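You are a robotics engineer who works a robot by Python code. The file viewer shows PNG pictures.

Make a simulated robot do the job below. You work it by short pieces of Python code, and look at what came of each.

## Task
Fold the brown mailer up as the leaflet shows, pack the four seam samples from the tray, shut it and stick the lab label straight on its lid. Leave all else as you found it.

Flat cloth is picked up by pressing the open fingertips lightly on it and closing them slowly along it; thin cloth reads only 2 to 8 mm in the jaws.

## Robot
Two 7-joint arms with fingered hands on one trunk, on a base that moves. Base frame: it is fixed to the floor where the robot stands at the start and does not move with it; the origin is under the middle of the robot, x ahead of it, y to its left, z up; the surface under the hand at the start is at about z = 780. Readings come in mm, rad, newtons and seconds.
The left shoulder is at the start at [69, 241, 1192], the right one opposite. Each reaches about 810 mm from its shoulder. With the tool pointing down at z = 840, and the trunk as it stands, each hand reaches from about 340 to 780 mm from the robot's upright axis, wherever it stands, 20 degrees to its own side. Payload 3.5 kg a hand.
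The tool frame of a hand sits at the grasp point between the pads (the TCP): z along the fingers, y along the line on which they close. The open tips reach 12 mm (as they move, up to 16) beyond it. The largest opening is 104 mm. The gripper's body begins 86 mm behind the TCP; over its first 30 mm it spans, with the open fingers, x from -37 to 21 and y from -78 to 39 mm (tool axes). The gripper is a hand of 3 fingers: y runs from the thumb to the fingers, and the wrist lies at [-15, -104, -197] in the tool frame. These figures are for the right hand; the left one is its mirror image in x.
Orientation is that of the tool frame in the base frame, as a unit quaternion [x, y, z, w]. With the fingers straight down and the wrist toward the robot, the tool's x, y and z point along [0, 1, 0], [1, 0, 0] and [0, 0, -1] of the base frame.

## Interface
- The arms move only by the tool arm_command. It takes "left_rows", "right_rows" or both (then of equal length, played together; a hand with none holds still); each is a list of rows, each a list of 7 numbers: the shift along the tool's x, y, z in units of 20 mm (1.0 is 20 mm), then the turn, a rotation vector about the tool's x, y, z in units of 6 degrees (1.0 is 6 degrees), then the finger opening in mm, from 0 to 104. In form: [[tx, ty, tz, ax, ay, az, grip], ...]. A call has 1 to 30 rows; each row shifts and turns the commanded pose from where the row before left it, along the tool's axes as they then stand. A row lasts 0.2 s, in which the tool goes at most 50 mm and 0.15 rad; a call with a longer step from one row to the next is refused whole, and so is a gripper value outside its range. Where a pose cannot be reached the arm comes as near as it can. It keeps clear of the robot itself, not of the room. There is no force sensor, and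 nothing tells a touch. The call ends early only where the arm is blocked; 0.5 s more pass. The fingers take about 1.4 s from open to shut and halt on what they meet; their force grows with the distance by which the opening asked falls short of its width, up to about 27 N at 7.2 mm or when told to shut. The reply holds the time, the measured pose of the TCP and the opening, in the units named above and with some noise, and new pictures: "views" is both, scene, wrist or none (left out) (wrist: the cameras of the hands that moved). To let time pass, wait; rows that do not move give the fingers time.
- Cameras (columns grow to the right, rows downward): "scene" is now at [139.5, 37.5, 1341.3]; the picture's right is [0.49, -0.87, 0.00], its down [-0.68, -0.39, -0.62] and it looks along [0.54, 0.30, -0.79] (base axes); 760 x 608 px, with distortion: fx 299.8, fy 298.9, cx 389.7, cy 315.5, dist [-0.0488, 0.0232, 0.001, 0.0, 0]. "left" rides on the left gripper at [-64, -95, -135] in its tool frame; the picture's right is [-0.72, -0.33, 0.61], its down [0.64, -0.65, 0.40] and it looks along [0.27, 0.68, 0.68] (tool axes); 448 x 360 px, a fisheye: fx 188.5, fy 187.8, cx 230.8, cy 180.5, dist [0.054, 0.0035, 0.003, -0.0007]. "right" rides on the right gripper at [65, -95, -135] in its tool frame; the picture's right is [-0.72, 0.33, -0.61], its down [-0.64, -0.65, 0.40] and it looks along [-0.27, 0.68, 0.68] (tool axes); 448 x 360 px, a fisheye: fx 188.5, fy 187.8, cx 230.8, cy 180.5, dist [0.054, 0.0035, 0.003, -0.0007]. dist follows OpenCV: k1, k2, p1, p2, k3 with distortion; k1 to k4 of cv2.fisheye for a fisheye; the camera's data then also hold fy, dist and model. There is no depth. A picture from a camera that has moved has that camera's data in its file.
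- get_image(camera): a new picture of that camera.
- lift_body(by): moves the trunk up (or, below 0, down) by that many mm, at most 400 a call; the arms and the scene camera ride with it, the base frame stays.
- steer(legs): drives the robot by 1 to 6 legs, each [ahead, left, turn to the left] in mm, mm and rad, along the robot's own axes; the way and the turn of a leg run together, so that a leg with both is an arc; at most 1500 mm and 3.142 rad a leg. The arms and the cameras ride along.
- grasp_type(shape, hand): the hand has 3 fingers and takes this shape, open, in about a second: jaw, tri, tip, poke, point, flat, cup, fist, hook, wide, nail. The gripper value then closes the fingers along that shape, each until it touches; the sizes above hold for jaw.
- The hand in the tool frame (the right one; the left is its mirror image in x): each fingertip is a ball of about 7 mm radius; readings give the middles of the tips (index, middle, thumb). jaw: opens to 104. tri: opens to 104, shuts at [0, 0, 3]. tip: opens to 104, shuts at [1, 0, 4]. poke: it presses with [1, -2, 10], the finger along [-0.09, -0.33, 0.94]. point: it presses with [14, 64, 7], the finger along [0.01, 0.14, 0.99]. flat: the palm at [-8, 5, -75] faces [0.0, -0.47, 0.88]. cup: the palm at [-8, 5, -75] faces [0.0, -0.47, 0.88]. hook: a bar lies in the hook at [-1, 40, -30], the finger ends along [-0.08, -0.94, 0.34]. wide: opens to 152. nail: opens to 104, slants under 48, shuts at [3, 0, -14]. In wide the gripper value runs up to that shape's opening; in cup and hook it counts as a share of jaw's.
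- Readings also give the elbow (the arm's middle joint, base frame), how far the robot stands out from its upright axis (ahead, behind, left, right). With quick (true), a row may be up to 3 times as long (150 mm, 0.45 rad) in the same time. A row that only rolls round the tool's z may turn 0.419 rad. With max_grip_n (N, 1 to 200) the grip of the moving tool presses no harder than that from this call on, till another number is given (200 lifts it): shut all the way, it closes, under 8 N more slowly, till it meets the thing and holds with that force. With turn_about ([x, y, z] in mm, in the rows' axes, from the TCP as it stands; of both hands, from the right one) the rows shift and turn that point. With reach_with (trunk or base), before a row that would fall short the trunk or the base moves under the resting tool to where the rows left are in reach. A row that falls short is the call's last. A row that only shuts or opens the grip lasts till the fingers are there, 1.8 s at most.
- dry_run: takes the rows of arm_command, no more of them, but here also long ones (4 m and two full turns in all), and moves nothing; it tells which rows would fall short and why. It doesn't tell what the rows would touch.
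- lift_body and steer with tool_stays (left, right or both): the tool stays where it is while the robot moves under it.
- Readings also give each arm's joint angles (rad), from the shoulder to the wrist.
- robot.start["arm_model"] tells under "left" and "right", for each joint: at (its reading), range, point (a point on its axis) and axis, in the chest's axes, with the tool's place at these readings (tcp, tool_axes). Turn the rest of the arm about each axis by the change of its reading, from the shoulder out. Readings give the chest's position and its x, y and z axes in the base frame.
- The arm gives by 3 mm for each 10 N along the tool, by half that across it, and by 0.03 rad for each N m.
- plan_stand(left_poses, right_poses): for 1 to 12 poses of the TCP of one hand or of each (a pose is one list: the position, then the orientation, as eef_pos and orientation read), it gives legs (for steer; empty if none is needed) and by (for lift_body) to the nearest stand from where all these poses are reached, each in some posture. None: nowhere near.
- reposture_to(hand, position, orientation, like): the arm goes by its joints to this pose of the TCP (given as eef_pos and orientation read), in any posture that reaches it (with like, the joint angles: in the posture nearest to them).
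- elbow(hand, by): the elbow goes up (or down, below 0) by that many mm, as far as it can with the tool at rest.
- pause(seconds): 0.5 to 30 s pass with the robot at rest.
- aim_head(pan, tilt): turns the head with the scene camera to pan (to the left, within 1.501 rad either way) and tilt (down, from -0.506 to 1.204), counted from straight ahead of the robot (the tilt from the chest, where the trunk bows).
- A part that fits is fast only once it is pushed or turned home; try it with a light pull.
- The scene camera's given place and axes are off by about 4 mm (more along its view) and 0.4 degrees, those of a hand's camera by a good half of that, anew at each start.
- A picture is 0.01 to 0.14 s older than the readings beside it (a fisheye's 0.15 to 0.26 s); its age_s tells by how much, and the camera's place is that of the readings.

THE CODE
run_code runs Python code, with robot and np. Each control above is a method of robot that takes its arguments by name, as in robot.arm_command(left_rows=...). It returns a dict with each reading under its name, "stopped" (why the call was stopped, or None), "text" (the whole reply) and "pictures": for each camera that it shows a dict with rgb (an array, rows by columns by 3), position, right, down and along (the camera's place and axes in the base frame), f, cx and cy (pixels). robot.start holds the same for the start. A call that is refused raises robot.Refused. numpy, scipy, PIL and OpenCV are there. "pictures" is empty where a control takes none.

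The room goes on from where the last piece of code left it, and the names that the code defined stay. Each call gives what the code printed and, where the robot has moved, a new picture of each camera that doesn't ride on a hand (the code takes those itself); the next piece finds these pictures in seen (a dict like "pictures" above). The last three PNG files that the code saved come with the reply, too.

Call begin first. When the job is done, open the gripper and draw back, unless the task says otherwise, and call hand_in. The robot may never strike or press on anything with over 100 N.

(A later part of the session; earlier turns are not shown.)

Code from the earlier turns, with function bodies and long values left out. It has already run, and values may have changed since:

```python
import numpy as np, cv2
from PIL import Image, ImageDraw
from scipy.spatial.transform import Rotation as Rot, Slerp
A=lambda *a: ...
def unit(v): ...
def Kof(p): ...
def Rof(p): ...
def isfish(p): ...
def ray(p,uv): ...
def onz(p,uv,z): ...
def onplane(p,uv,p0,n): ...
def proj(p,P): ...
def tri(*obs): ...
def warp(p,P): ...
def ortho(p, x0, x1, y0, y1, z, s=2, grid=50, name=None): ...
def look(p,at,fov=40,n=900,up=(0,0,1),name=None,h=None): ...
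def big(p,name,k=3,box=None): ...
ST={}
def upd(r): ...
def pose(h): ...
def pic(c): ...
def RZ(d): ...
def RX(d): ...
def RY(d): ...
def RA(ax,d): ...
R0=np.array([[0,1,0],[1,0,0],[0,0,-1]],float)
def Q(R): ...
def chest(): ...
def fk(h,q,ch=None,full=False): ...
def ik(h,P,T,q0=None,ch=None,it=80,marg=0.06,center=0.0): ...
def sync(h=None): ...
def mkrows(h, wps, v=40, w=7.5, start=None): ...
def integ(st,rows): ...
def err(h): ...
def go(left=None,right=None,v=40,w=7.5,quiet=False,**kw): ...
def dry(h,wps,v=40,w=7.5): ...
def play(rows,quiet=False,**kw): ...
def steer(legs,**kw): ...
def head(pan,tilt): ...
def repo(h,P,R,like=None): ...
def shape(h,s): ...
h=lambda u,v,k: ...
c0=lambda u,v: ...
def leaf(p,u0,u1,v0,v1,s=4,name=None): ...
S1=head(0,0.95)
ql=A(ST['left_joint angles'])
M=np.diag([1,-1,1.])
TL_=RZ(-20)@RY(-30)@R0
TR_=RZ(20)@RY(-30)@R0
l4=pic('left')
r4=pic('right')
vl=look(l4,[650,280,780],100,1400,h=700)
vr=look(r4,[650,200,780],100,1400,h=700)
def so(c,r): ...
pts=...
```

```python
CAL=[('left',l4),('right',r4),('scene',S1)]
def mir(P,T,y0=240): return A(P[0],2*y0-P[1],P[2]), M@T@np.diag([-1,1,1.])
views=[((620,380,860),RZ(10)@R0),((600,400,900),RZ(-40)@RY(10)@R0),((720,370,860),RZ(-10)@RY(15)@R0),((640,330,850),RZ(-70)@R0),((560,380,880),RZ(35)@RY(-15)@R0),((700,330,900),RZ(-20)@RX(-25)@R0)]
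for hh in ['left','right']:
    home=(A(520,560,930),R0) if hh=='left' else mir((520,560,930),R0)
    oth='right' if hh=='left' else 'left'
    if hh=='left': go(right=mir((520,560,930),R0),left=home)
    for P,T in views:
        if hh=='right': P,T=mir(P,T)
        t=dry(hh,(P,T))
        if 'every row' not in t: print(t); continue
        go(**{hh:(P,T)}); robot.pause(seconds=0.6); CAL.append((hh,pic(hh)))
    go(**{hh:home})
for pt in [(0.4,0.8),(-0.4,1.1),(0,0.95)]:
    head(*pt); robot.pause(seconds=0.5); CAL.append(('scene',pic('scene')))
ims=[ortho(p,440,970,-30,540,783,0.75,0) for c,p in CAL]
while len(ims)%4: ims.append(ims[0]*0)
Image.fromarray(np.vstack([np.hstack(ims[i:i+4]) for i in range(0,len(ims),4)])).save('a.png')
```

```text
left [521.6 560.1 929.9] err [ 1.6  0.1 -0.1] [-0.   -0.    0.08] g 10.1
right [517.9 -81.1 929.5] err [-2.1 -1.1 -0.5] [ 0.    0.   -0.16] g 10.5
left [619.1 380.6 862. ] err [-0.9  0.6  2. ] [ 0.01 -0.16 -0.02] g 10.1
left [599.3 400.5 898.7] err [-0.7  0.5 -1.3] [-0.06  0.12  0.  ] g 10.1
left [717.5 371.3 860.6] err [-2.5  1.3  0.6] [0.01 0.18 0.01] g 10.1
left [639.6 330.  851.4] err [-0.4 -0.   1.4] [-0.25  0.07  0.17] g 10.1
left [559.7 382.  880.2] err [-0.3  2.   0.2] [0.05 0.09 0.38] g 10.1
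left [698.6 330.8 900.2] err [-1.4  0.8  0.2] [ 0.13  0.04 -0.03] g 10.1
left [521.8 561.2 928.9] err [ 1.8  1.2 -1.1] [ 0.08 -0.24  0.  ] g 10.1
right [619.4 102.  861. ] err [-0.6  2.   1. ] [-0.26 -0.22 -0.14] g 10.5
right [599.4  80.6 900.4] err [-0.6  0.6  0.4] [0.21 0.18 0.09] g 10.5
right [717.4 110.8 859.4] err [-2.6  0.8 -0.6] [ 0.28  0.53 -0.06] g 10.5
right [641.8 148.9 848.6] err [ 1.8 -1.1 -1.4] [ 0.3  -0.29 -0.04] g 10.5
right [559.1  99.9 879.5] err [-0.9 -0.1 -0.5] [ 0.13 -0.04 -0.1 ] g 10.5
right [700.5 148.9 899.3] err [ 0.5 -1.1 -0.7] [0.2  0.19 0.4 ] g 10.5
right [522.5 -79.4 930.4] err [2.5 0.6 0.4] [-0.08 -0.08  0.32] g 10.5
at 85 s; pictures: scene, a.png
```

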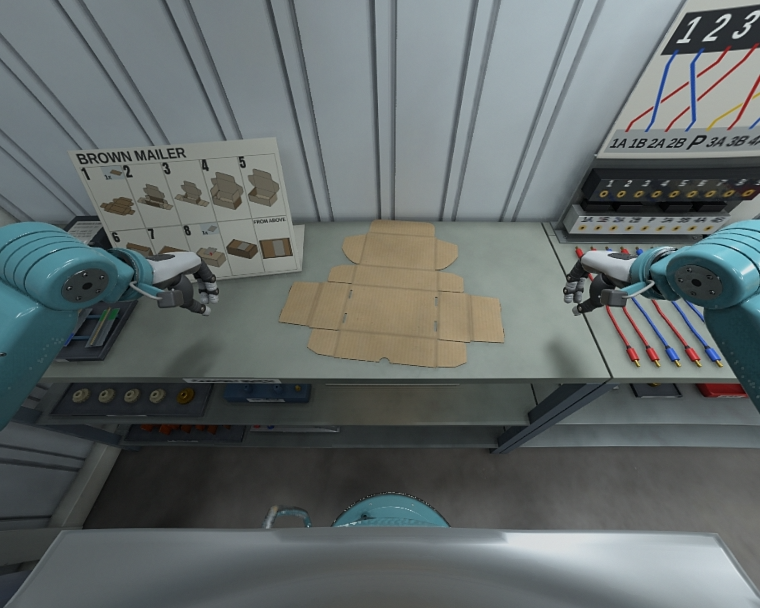

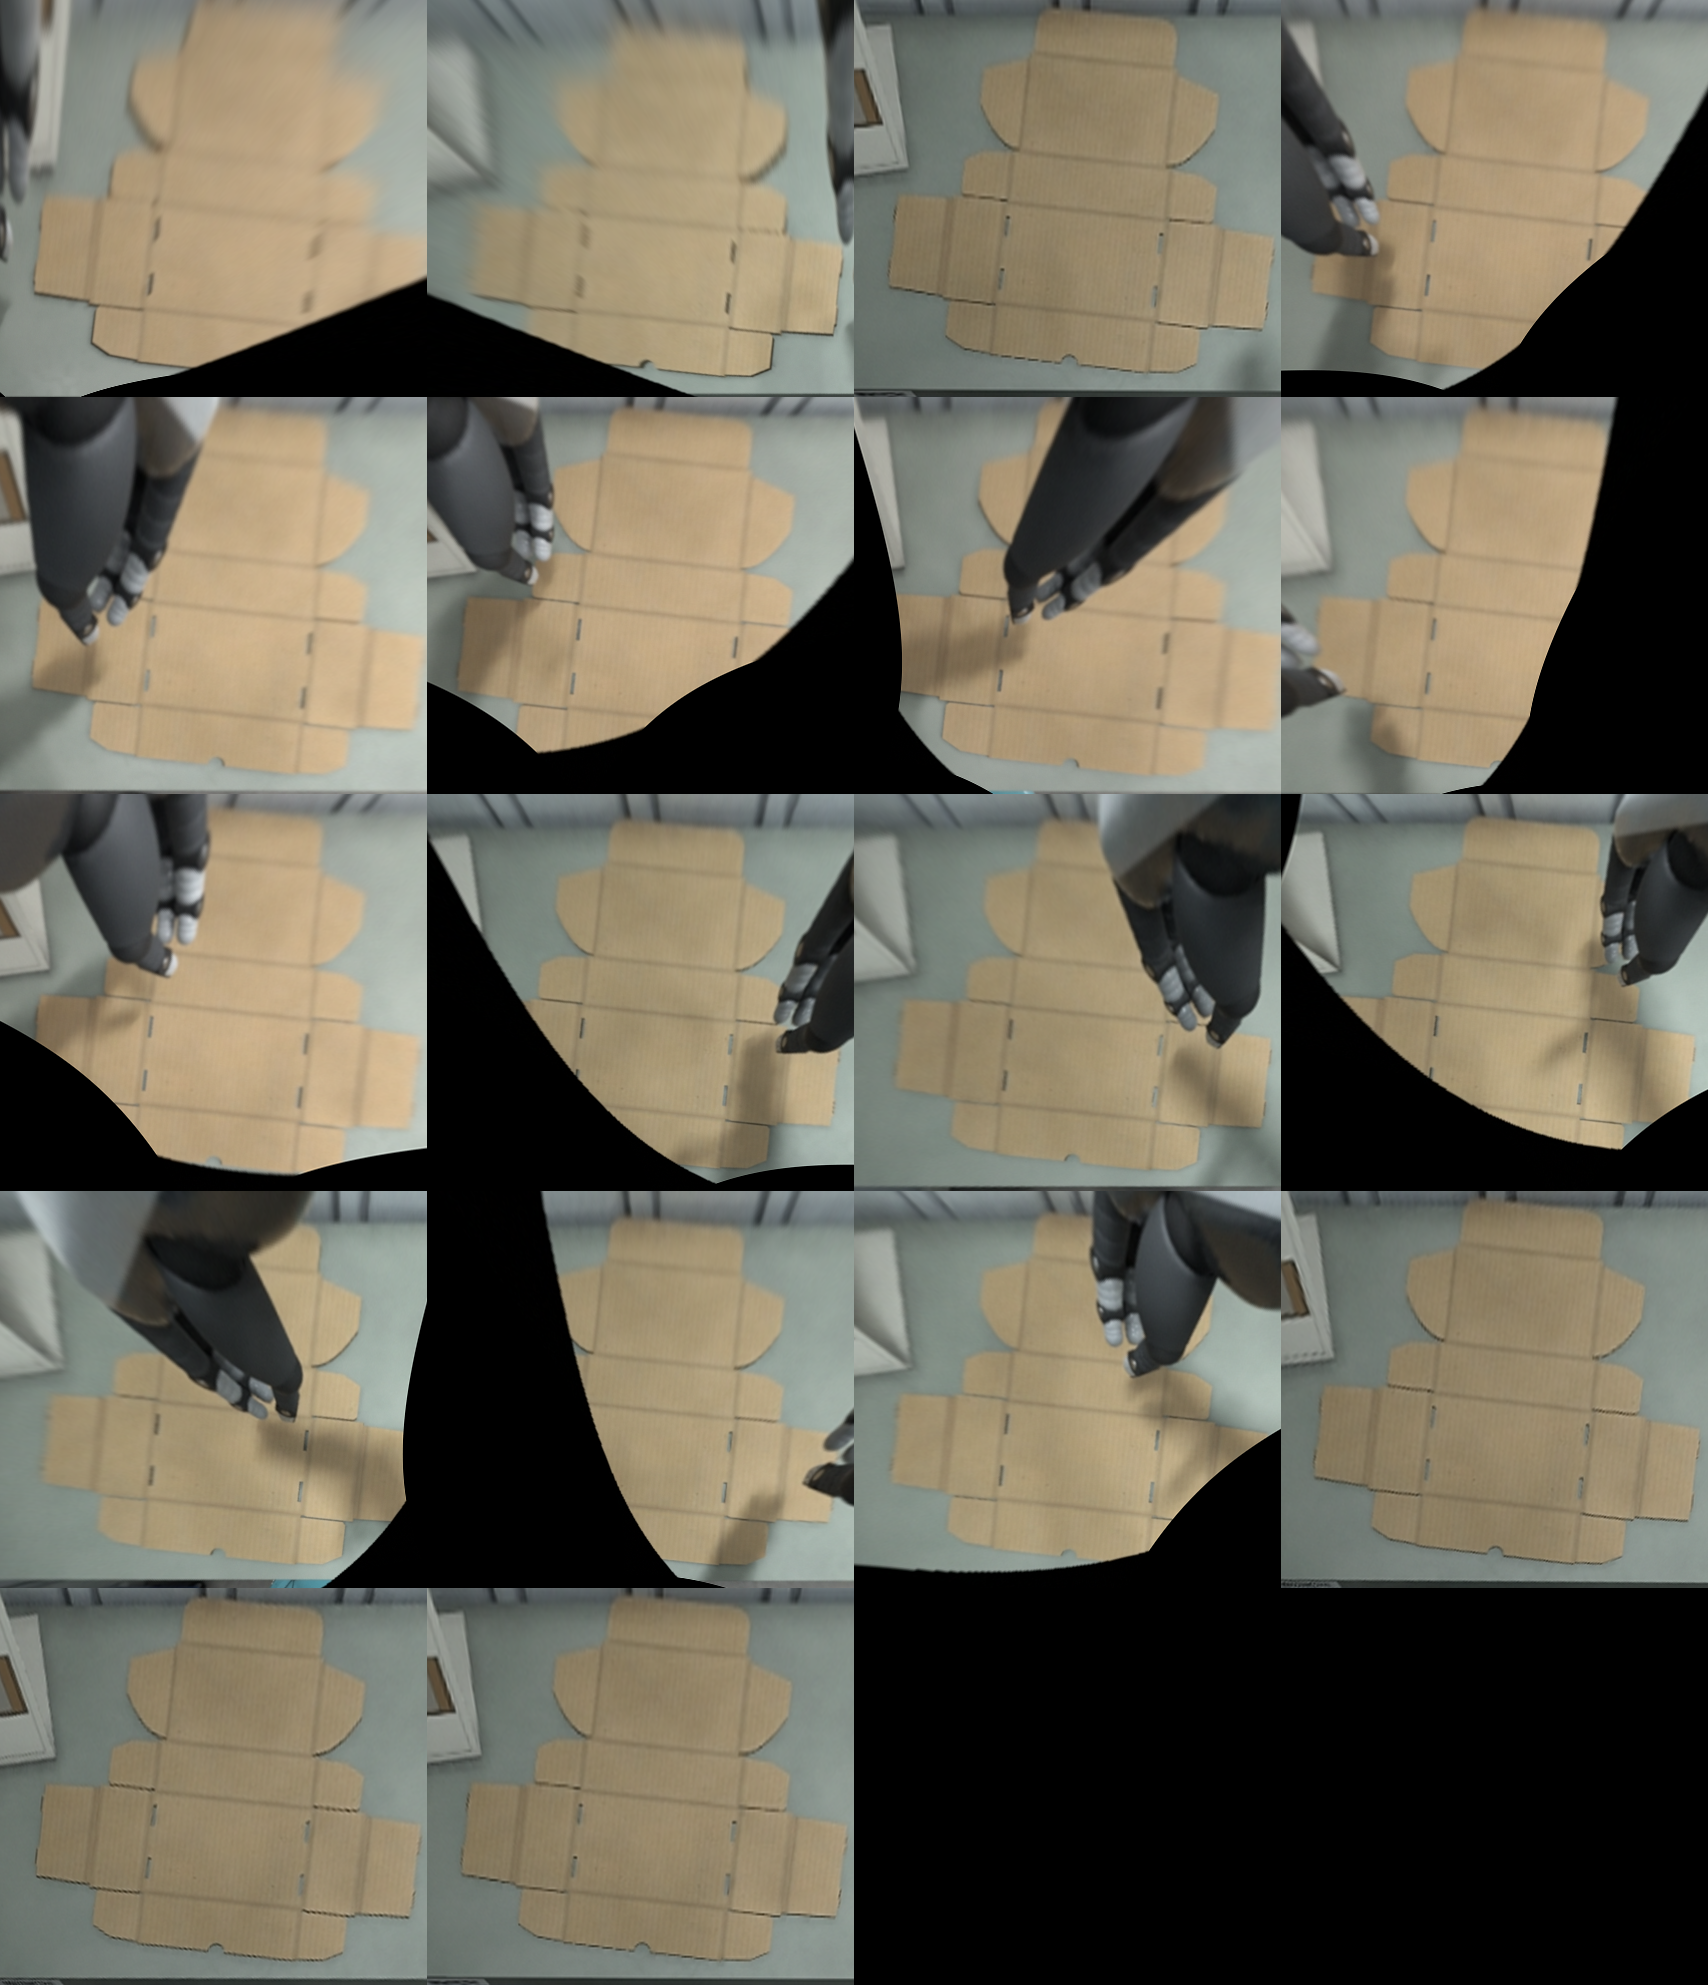

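```python
from scipy.optimize import least_squares
F=[(1357,1101),(1397,793),(1139,1215),(1149,1100),(1075,1241),(1213,320),(1206,630),(120,959),(150,655),(306,1121),(433,235),(1002,991),(490,933),(510,758),(1019,814),(1060,85),(625,50),(1040,560),(550,505),(716,1195),(368,1163),(320,1005),(362,655),(372,535),(1195,745),(1067,240),(592,195),(1200,437),(423,350)]
F=np.array([[970-r/2.5,540-c/2.5,783] for c,r in F])
COR={k:np.zeros(6) for k in['left','right','scene']}
def cor(p,c):
    R=Rof(p); q=dict(p); q['position']=p['position']+R@c[:3]; R2=R@Rot.from_rotvec(c[3:]/1000).as_matrix()
    q['right'],q['down'],q['along']=R2.T; return q
def chan(p,X,half,s=2):
    g=np.arange(-half,half+1e-6,1/s); U,V=np.meshgrid(g,g,indexing='ij')
    im=warp(p,np.stack([X[0]+U,X[1]+V,np.full_like(U,X[2])],-1)).astype(np.float32)
    return cv2.GaussianBlur(im[...,0]-im[...,2],(0,0),1.5), im.sum(-1).min()
ref=CAL[-1][1]
for itn in range(2):
    obs=[]
    for j,X in enumerate(F):
        t,_=chan(cor(ref,COR['scene']),X,14)
        for i,(c,p) in enumerate(CAL):
            pc=cor(p,COR[c]); uv=proj(pc,X)[0]
            if not(10<uv[0]<p['rgb'].shape[1]-10 and 10<uv[1]<p['rgb'].shape[0]-10): continue
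            d=X-pc['position']
            if -d[2]/np.linalg.norm(d)<0.35: continue
            im,mn=chan(pc,X,26)
            if mn<30: continue
            m=cv2.matchTemplate(im,t,cv2.TM_CCOEFF_NORMED); a,b=np.unravel_index(m.argmax(),m.shape)
            if m.max()<(0.9 if j not in(11,12,13,14) else 0.7) or min(a,b)==0 or max(a,b)==m.shape[0]-1: continue
            obs.append((i,j,proj(pc,X+A((a-24)/2,(b-24)/2,0))[0]))
    def res(x):
        cs={'left':x[:6],'right':x[6:12],'scene':x[12:18]}; Z=x[18]; XY=x[19:].reshape(-1,2); out=[]
        for i,(c,p) in enumerate(CAL):
            o=[(j,uv) for ii,j,uv in obs if ii==i]
            if not o: continue
            js=[j for j,_ in o]; out.append((proj(cor(p,cs[c]),np.c_[XY[js],np.full(len(js),Z)])-np.array([uv for _,uv in o])).ravel())
        out.append(x[:18]/np.tile([3,3,3,6,6,6],3)*0.5); out.append((XY-F[:,:2]).ravel()*0.001)
        return np.concatenate(out)
    x0=np.r_[COR['left'],COR['right'],COR['scene'],F[0,2],F[:,:2].ravel()]
    so_=least_squares(res,x0,loss='soft_l1',f_scale=0.5); x=so_.x
    COR={'left':x[:6],'right':x[6:12],'scene':x[12:18]}; F=np.c_[x[19:].reshape(-1,2),np.full(len(F),x[18])]
    print(len(obs),np.median(np.abs(res(x0))),np.median(np.abs(so_.fun)),COR,x[18])
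```

```text
297 0.6365640328472324 0.15248860589642277 {'left': array([ 1.75,  0.01,  7.1 , -2.37,  4.78, -3.02]), 'right': array([ 2.84, -2.35, -3.68,  0.28,  2.41, -2.28]), 'scene': array([ 2.01, -0.69,  1.32, -8.02, -4.16, -0.74])} 782.9536317277987
348 0.183948519316516 0.17474415669853727 {'left': array([ 1.42, -0.09,  7.1 , -3.14,  4.48, -3.6 ]), 'right': array([ 3.52, -2.16, -3.13,  0.7 ,  1.03,  0.39]), 'scene': array([ 2.58, -1.78,  1.16, -9.09, -5.41, -1.46])} 783.2369481758051
at 85 s; pictures: none, as the robot has not moved
```

```python
def pic(c):
    return cor(robot.get_image(camera=c)['pictures'][c],COR[c])
def head(pan,tilt):
    upd(robot.aim_head(pan=pan,tilt=tilt)); return pic('scene')
print(F[[11,12,13,14]])
c0_=F[[11,12,13,14]].mean(0); vv=unit(F[12]+F[13]-F[11]-F[14]); uu=np.cross(vv,[0,0,1]); print(c0_,uu,np.degrees(np.arctan2(uu[1],uu[0])))
def bortho(p,c,uu,u0,u1,v0,v1,s,z=783):
    vv=np.cross([0,0,1],uu)
    U,V=np.meshgrid(u1-np.arange(int((u1-u0)*s))/s,v1-np.arange(int((v1-v0)*s))/s,indexing='ij')
    P=A(c[0],c[1],z)+U[...,None]*uu+V[...,None]*vv
    return warp(p,P),P
ims=[]
for c,p in CAL[2:]:
    im,P=bortho(cor(p,COR[c]),c0_,uu,-150,340,-265,265,3); ims.append(im.astype(np.float32))
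ims=np.array(ims); g=np.array([np.median(i[900:1100,650:950].reshape(-1,3),0) for i in ims]); ims=ims/g[:,None,None,:]*A(190,160,120)
bad=ims.sum(-1)<200; ims[bad]=np.nan
fu=np.nan_to_num(np.nanmedian(ims,0)); fu=np.clip(fu+1.0*(fu-cv2.GaussianBlur(fu,(0,0),4)),0,255).astype(np.uint8)
im=fu.copy()
for u in range(-150,340,50):
    cv2.putText(im,str(u),(2,(340-u)*3-2),0,0.5,(255,255,0),1)
    for v in range(-250,265,50): cv2.drawMarker(im,((265-v)*3,(340-u)*3),(255,0,0),cv2.MARKER_CROSS,7,1)
for v in range(-250,265,50): cv2.putText(im,str(v),((265-v)*3,12),0,0.5,(255,255,0),1)
Image.fromarray(im).save('a.png')
```

```text
[[569.14 140.58 783.24]
 [589.88 343.99 783.24]
 [659.72 336.04 783.24]
 [638.02 134.61 783.24]]
[614.19 238.8  783.24] [ 0.99 -0.1   0.  ] -5.983932028049136
at 85 s; pictures: a.png
```

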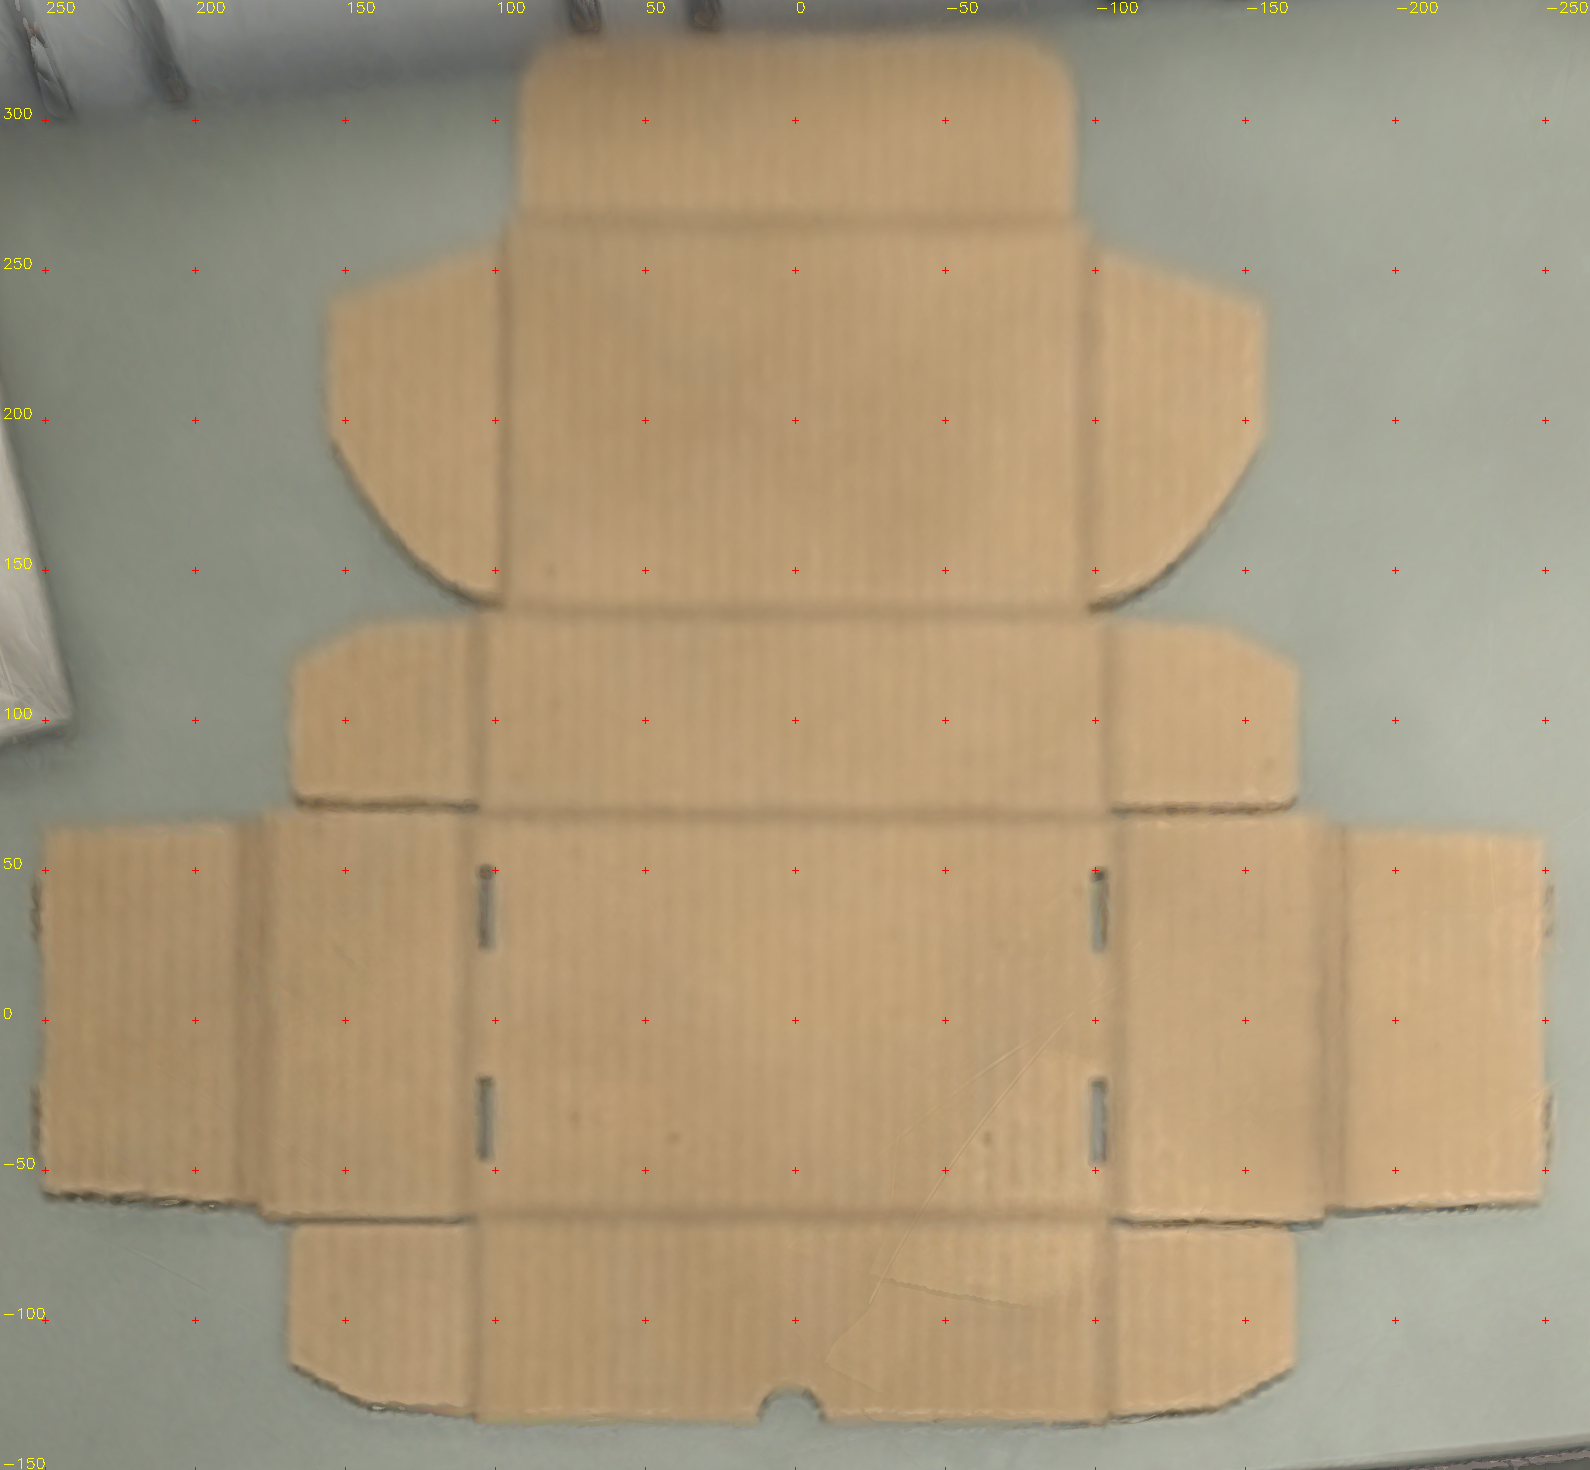

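```python
TLs=RZ(-75)@RY(-35)@R0
go(left=([640,300,870],TLs),right=([540,170,850],R0,104))
ims=[]
def sideview():
    robot.pause(seconds=0.5); p=pic('left'); P,T=pose('right')
    Y,Z=np.meshgrid(np.arange(-130,110,1/2.),np.arange(-160,40,1/2.))
    im=warp(p,P+Y[...,None]*T[:,1]+Z[...,None]*T[:,2])
    for y in range(-100,101,20):
        for z in range(-140,40,20): cv2.drawMarker(im,((y+130)*2,(z+160)*2),(255,0,0) if (y or z) else (0,255,0),cv2.MARKER_CROSS,5,1)
    return im
for s,gs in [('jaw',[104,50,0]),('nail',[60,40,15]),('poke',[None]),('point',[None]),('tip',[0])]:
    shape('right',s)
    for g in gs:
        if g is not None:
            go(right=(None,None,g),quiet=True); print(s,g,ST['right_grip_width'],ST['right_fingertips'])
        im=sideview(); cv2.putText(im,f'{s} {g}',(5,20),0,0.7,(255,255,0),2); ims.append(im)
Image.fromarray(np.vstack([np.hstack(ims[i:i+3]) for i in range(0,9,3)])).save('a.png')
```

```text
left [641.1 299.5 872.6] err [ 1.1 -0.5  2.6] [-0.26  0.23 -0.02] g 10.1
right [540.8 170.3 849.4] err [ 0.8  0.3 -0.6] [-0.08  0.08  0.32] g 97.6
right jaw 97.6 [[6.5, 57.8, 2.4], [-10.7, 58.8, 3.5], [0.4, -60.2, 0.9]]
jaw 104 97.6 [[6.5, 57.8, 2.4], [-10.7, 58.8, 3.5], [0.4, -60.2, 0.9]]
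jaw 50 49.0 [[5.4, 30.6, 3.6], [-11.9, 31.8, 3.1], [-0.9, -32.4, 3.0]]
jaw 0 0.0 [[6.4, 3.1, 3.9], [-10.9, 4.4, 1.9], [0.4, -6.7, 2.7]]
right nail 95.3 [[1.2, 54.9, 3.9], [-9.2, -3.7, -45.9], [0.2, -52.0, 4.0]]
nail 60 33.7 [[2.7, 26.1, -12.3], [-8.7, -4.4, -46.9], [0.8, -28.0, -12.0]]
nail 40 38.1 [[1.8, 24.3, -13.5], [-8.9, -4.3, -48.2], [1.0, -24.9, -15.5]]
nail 15 14.9 [[3.2, 14.5, -14.4], [-9.1, -3.9, -48.2], [1.3, -14.5, -15.2]]
right poke 0.0 [[1.9, 5.8, 3.5], [-10.0, -2.5, -43.1], [9.9, 0.9, -37.8]]
right point 0.0 [[13.4, 62.4, 0.7], [-10.4, -7.4, -51.9], [18.1, 33.3, -27.7]]
right tip 93.2 [[0.9, 57.8, 1.9], [-9.2, -4.1, -47.5], [1.2, -54.8, 3.1]]
tip 0 0.0 [[2.0, 5.2, 3.7], [-9.1, -3.7, -47.1], [-0.2, -8.1, 4.1]]
at 113 s; pictures: scene, a.png
```

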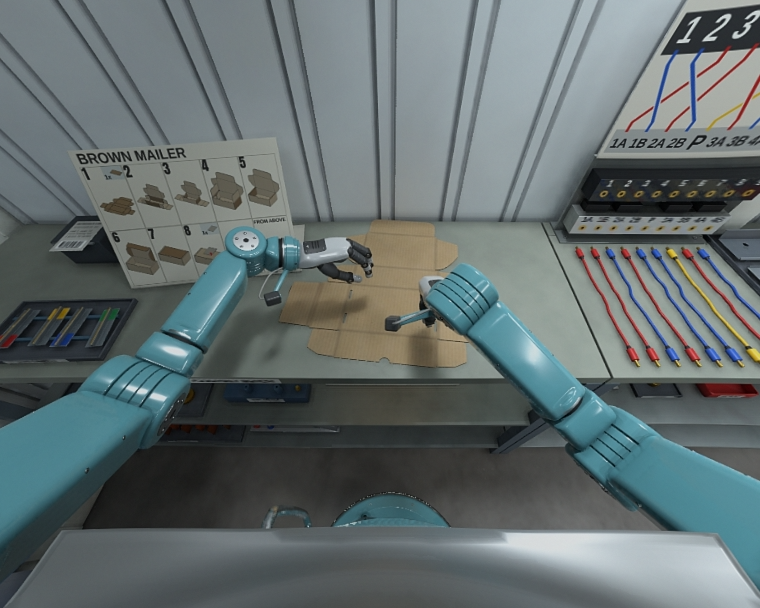

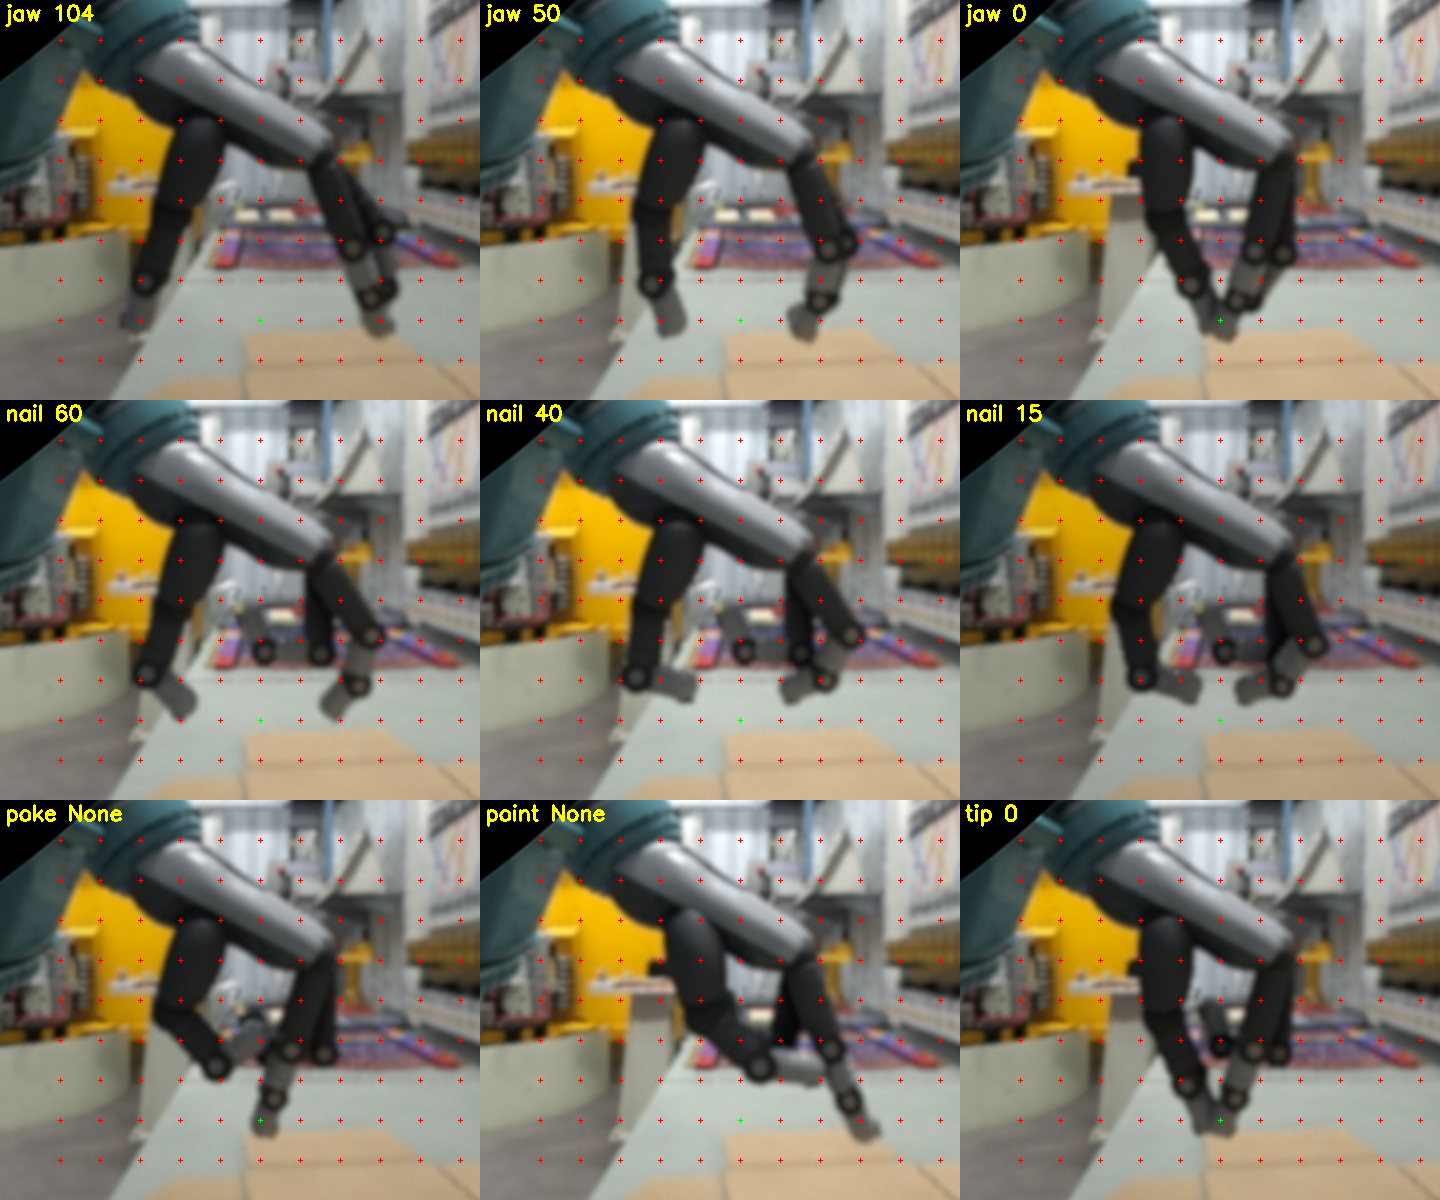

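```python
BX=dict(c=A(615.6,239.5),yaw=-6.25)
def B(u,v,z):
    return A(BX['c'][0],BX['c'][1],780)+RZ(BX['yaw'])@A(u,v,z)
def Bi(P): return (A(P)-A(BX['c'][0],BX['c'][1],780))@RZ(BX['yaw'])
def BR(R): return RZ(BX['yaw'])@R
def tips(h):
    P,T=pose(h); return P+A(ST[h+'_fingertips'])@T.T
go(right=([520,30,880],R0,40))
TH=BR(RZ(-60)@R0)
go(left=[(B(10,60,60),TH,0),(B(10,60,24),TH,0)])
for z in [20,18,16,15,14,13,12,11,10,9]:
    go(left=(B(10,60,z),TH,0),quiet=True); print(z,Bi(pose('left')[0]),A(ST['left_fingertips']).ravel(),tips('left')[:,2]-780)
```

```text
right [520.6  28.7 878.1] err [ 0.6 -1.3 -1.9] [-0.  0. -0.] g 37.1
left [631.  298.2 804.2] err [-1.07  0.15  0.2 ] [0.04 0.36 0.02] g 0.0
20 [ 9.48 60.39 19.6 ] [-6.4  3.5  4.   8.4  0.4  2.9 -0.3 -0.6  0.7] [15.63 16.65 18.9 ]
18 [ 9.59 62.11 17.8 ] [-6.4  3.5  4.   8.4  0.4  2.9 -0.3 -0.6  0.7] [13.83 14.85 17.1 ]
16 [ 9.52 61.9  16.6 ] [-6.4  3.5  4.   8.4  0.4  2.9 -0.3 -0.6  0.7] [12.62 13.67 15.9 ]
15 [ 9.95 61.65 14.8 ] [-6.4  3.5  4.   8.4  0.4  2.9 -0.3 -0.6  0.7] [10.83 11.85 14.1 ]
14 [ 9.91 61.95 14.6 ] [-6.4  3.5  4.   8.4  0.4  2.9 -0.3 -0.6  0.7] [10.64 11.65 13.9 ]
13 [ 9.9  62.05 14.5 ] [-6.4  3.5  4.   8.4  0.4  2.9 -0.3 -0.6  0.7] [10.54 11.55 13.8 ]
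12 [ 9.66 61.52 14.3 ] [-5.7  2.4  3.8  8.4  0.4  2.9  1.1 -2.3  0.4] [10.53 11.36 13.89]
11 [10.04 58.94 13.7 ] [-5.9  0.7  2.7 11.2  1.5  3.2  2.5 -0.2  0.5] [11.03 10.45 13.19]
10 [10.93 60.05 14.  ] [-7.5  0.8  3.1 12.6  1.7  3.1  2.5 -0.2  0.5] [10.91 10.9  13.5 ]
9 [11.54 58.1  13.2 ] [-6.4  0.4  2.6 11.1  2.2  2.8  2.1  0.9  1.2] [10.61 10.4  12.  ]
at 122 s; pictures: scene
```

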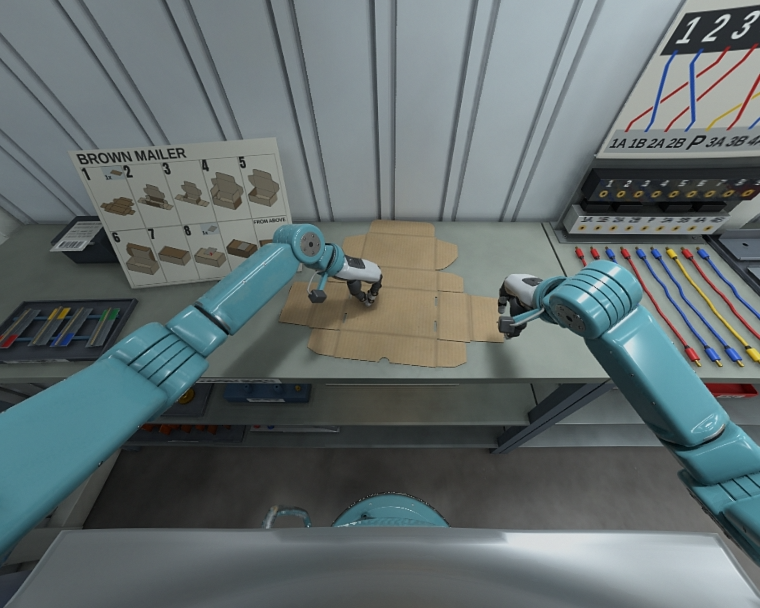

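```python
go(left=(B(10,60,11.5),TH,0))
shape('right','nail'); go(right=(None,None,40)); go(right=(None,None,40))
TN=BR(RY(-5)@R0)
go(right=[(B(-124,-50,50),TN,40),(B(-124,-50,8),TN,40)])
for z in [4,2,0,-2,-3,-4,-5,-6,-7,-8]:
    go(right=(B(-124,-50,z),TN,40),quiet=True); m=Bi(pose('right')[0]); print(z,m,Bi(tips('right'))[[0,2]].ravel())
    if m[2]-z>1.6: break
rr=pic('right'); look(rr,B(-130,-50,0),45,900,name='a.png',h=700)
```

```text
left [633.9 297.2 794.7] err [ 1.83 -0.85  3.2 ] [-0.09 -0.14 -0.1 ] g 0.0
right nail 93.9 [[0.2, 58.4, 3.0], [-9.5, -4.0, -47.1], [-0.1, -59.7, 2.3]]
right [520.5  28.6 878.3] err [ 0.5 -1.4 -1.7] [-0.  0. -0.] g 41.5
right [520.5  28.6 878.3] err [ 0.5 -1.4 -1.7] [-0.  0. -0.] g 40.8
right [486.6 200.6 788.2] err [-0.29 -2.7   0.2 ] [-0.05  0.13  0.16] g 40.8
4 [-124.19  -52.83    5.6 ] [ -98.19  -51.16   21.8  -153.23  -51.62   17.54]
at 129 s; pictures: scene, a.png
```

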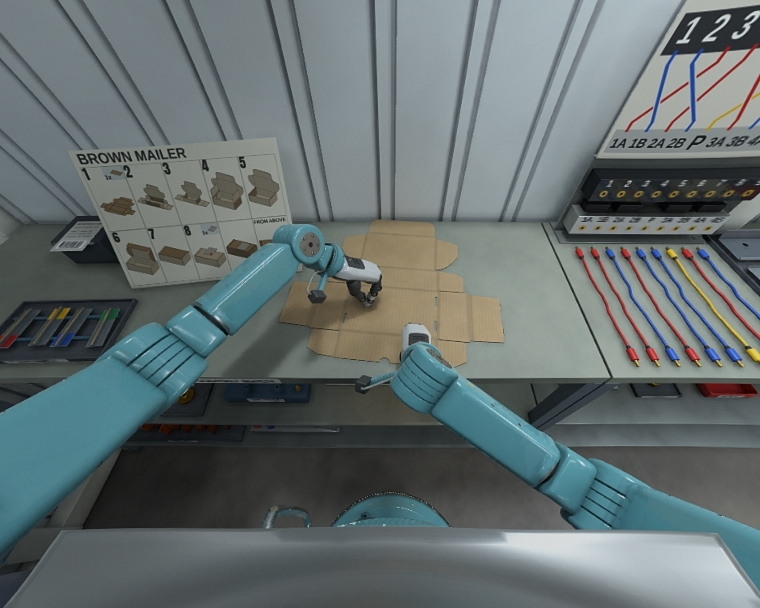

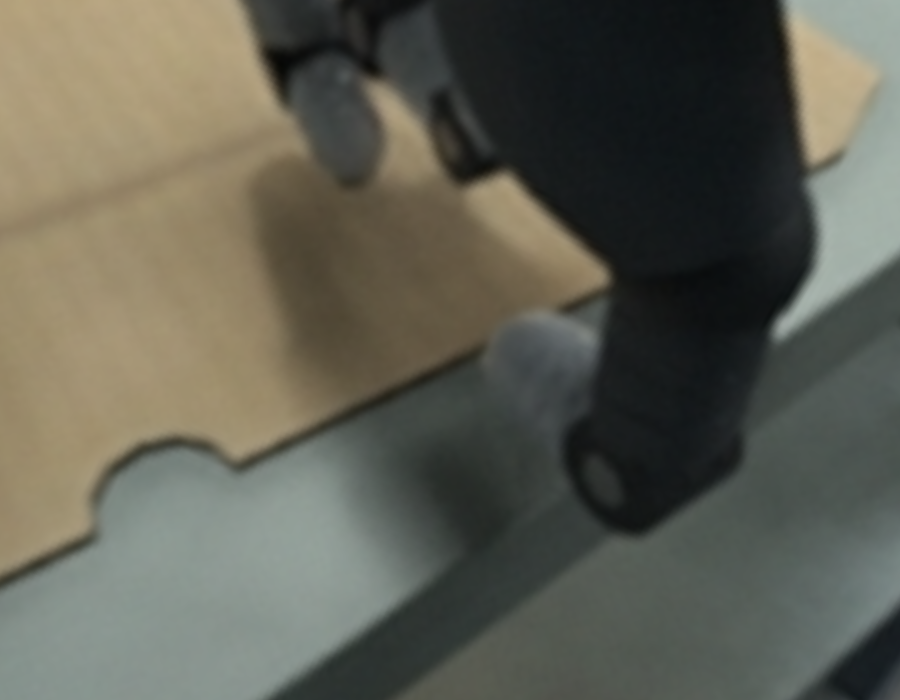

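```python
for z in [0,-3,-5,-6,-7,-8]:
    go(right=(B(-124,-50,z),TN,40),quiet=True); m=Bi(pose('right')[0]); print(z,m,Bi(tips('right'))[[0,2]].ravel())
    if z<-3 and m[2]-z>2.5: break
rr=pic('right'); look(rr,B(-130,-50,0),45,900,name='a.png',h=700)
```

```text
0 [-124.72  -50.68    0.2 ] [ -98.71  -48.99   16.37 -153.75  -49.45   12.18]
-3 [-124.55  -51.36   -2.5 ] [ -98.53  -49.67   13.67 -153.57  -50.13    9.48]
-5 [-124.38  -51.95   -4.3 ] [ -98.37  -50.3    11.87 -153.41  -50.76    7.68]
-6 [-124.3   -51.84   -4.4 ] [ -98.28  -50.19   11.77 -153.32  -50.65    7.58]
-7 [-124.47  -52.06   -4.7 ] [ -98.46  -50.34   11.47 -153.5   -50.95    7.28]
-8 [-123.65  -51.27   -5.3 ] [ -97.64  -49.54   10.87 -152.68  -50.15    6.68]
at 132 s; pictures: scene, a.png
```

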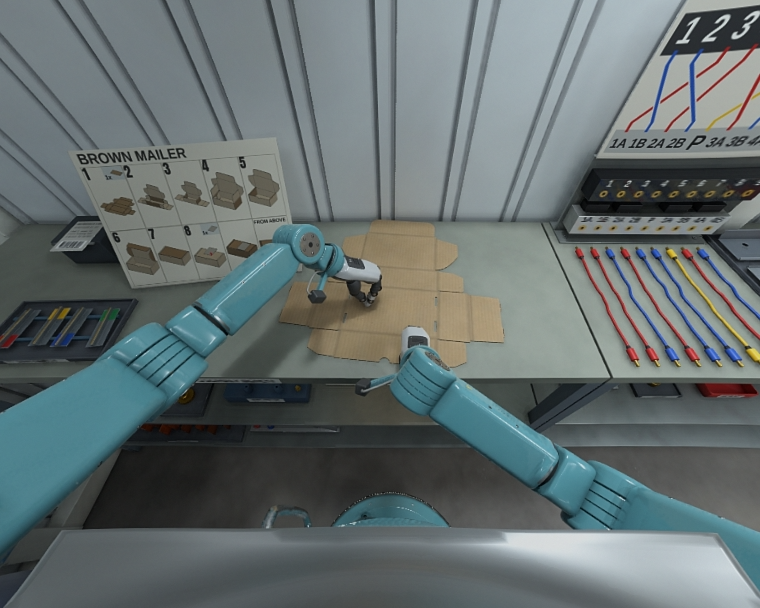

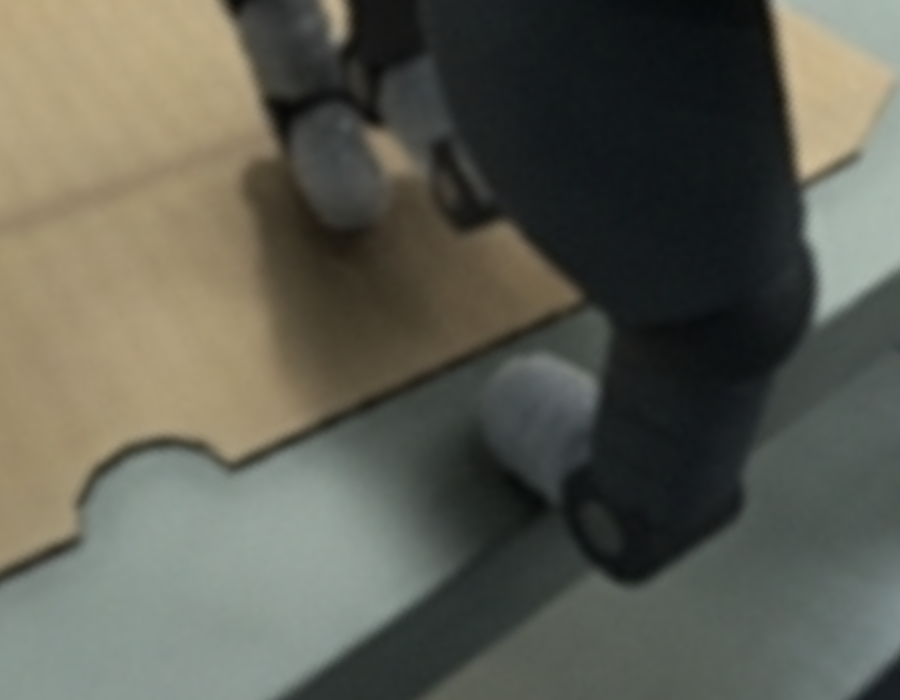

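```python
TN=BR(RY(-7)@R0)
ims=[]
for u in [-124,-114,-110,-106]:
    go(right=(B(u,-50,-5),TN,40),quiet=True,v=5); m=Bi(pose('right')[0]); print(u,m,Bi(tips('right'))[[0,2]].ravel(),Bi(pose('left')[0]))
    robot.pause(seconds=0.5); ims.append(look(pic('right'),B(-130,-40,0),45,700,h=550)['rgb'])
def grid(ims,name,n=2):
    ims=list(ims)
    while len(ims)%n: ims.append(ims[0]*0)
    Image.fromarray(np.vstack([np.hstack(ims[i:i+n]) for i in range(0,len(ims),n)])).save(name)
grid(ims,'a.png')
```

```text
-124 [-123.23  -51.42   -4.1 ] [ -97.7   -49.86   12.84 -153.06  -49.33    8.38] [12.14 59.98 14.8 ]
-114 [-114.67  -49.68   -4.4 ] [ -89.15  -48.04   12.54 -145.44  -48.17    7.47] [11.93 60.06 14.8 ]
-110 [-111.08  -49.39   -3.4 ] [ -85.56  -47.75   13.54 -140.51  -46.17    8.13] [11.93 60.06 14.9 ]
-106 [-107.55  -49.5    -4.  ] [ -81.97  -47.91   12.86 -137.8   -46.83    8.13] [10.03 59.95 14.2 ]
at 136 s; pictures: scene, a.png
```

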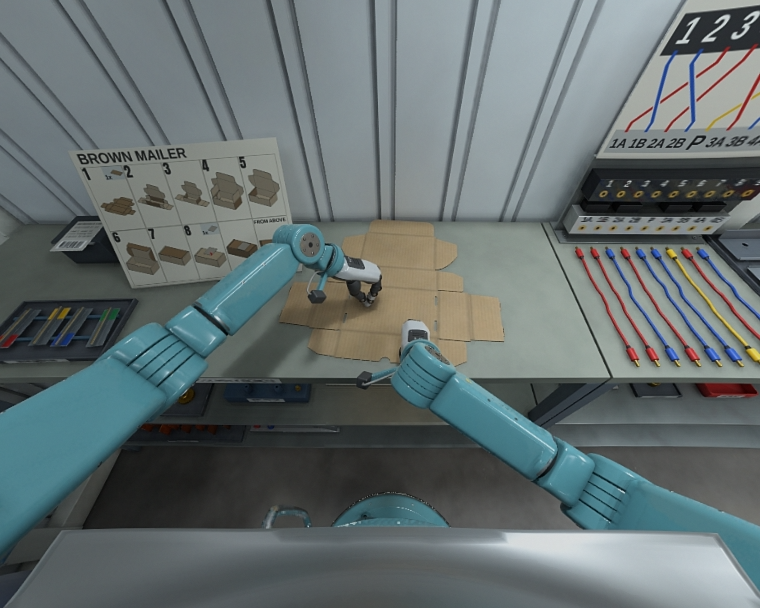

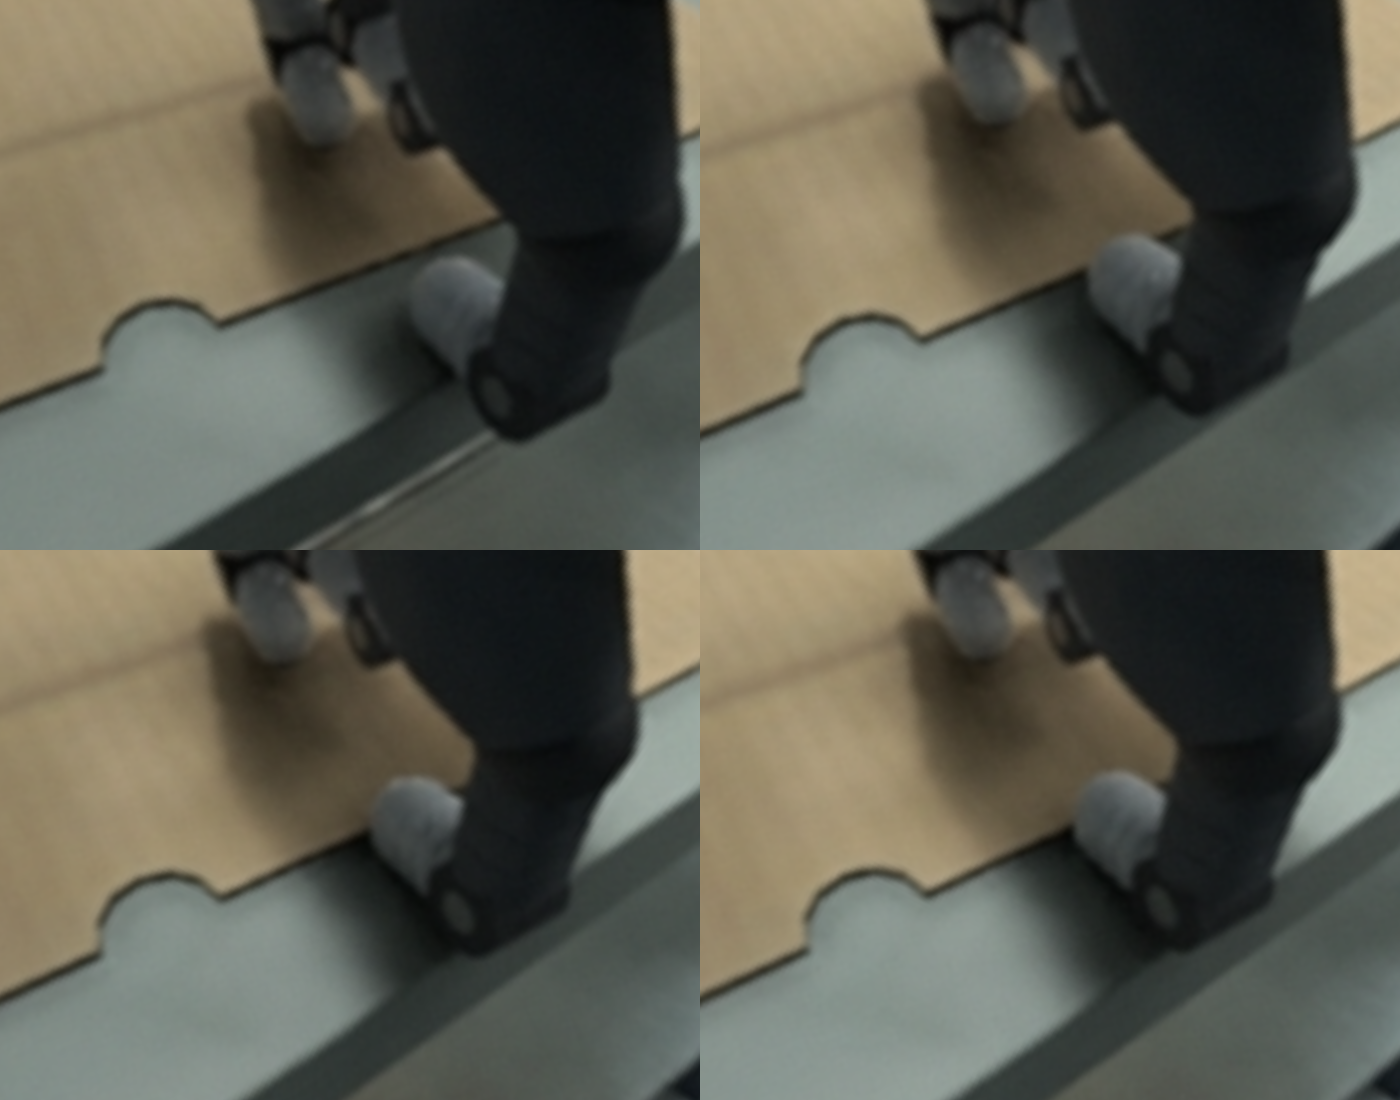

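```python
ims=[]
for u,z in [(-105,-1),(-104,4),(-102,10),(-99,18)]:
    go(right=(B(u,-50,z),TN,40),quiet=True,v=3); m=Bi(pose('right')[0]); print(u,m,Bi(tips('right'))[[0,2]].ravel(),Bi(pose('left')[0]))
    robot.pause(seconds=0.5); ims.append(look(pic('right'),B(-130,-40,0),45,700,h=550)['rgb'])
grid(ims,'a.png')
```

```text
-105 [-108.29  -50.09   -2.7 ] [ -82.77  -48.45   14.24 -138.58  -47.38    9.33] [ 9.98 59.54 14.2 ]
-104 [-107.95  -51.36    1.3 ] [ -82.45  -49.65   18.27 -137.77  -47.11   13.41] [ 9.87 59.63 14.2 ]
-102 [-107.96  -51.26    6.1 ] [ -82.44  -49.49   23.03 -137.01  -45.83   17.73] [ 9.61 60.1  14.2 ]
-99 [-107.61  -52.63   14.9 ] [ -82.06  -50.97   31.8  -138.04  -47.7    27.46] [ 9.5  60.19 14.2 ]
at 142 s; pictures: scene, a.png
```

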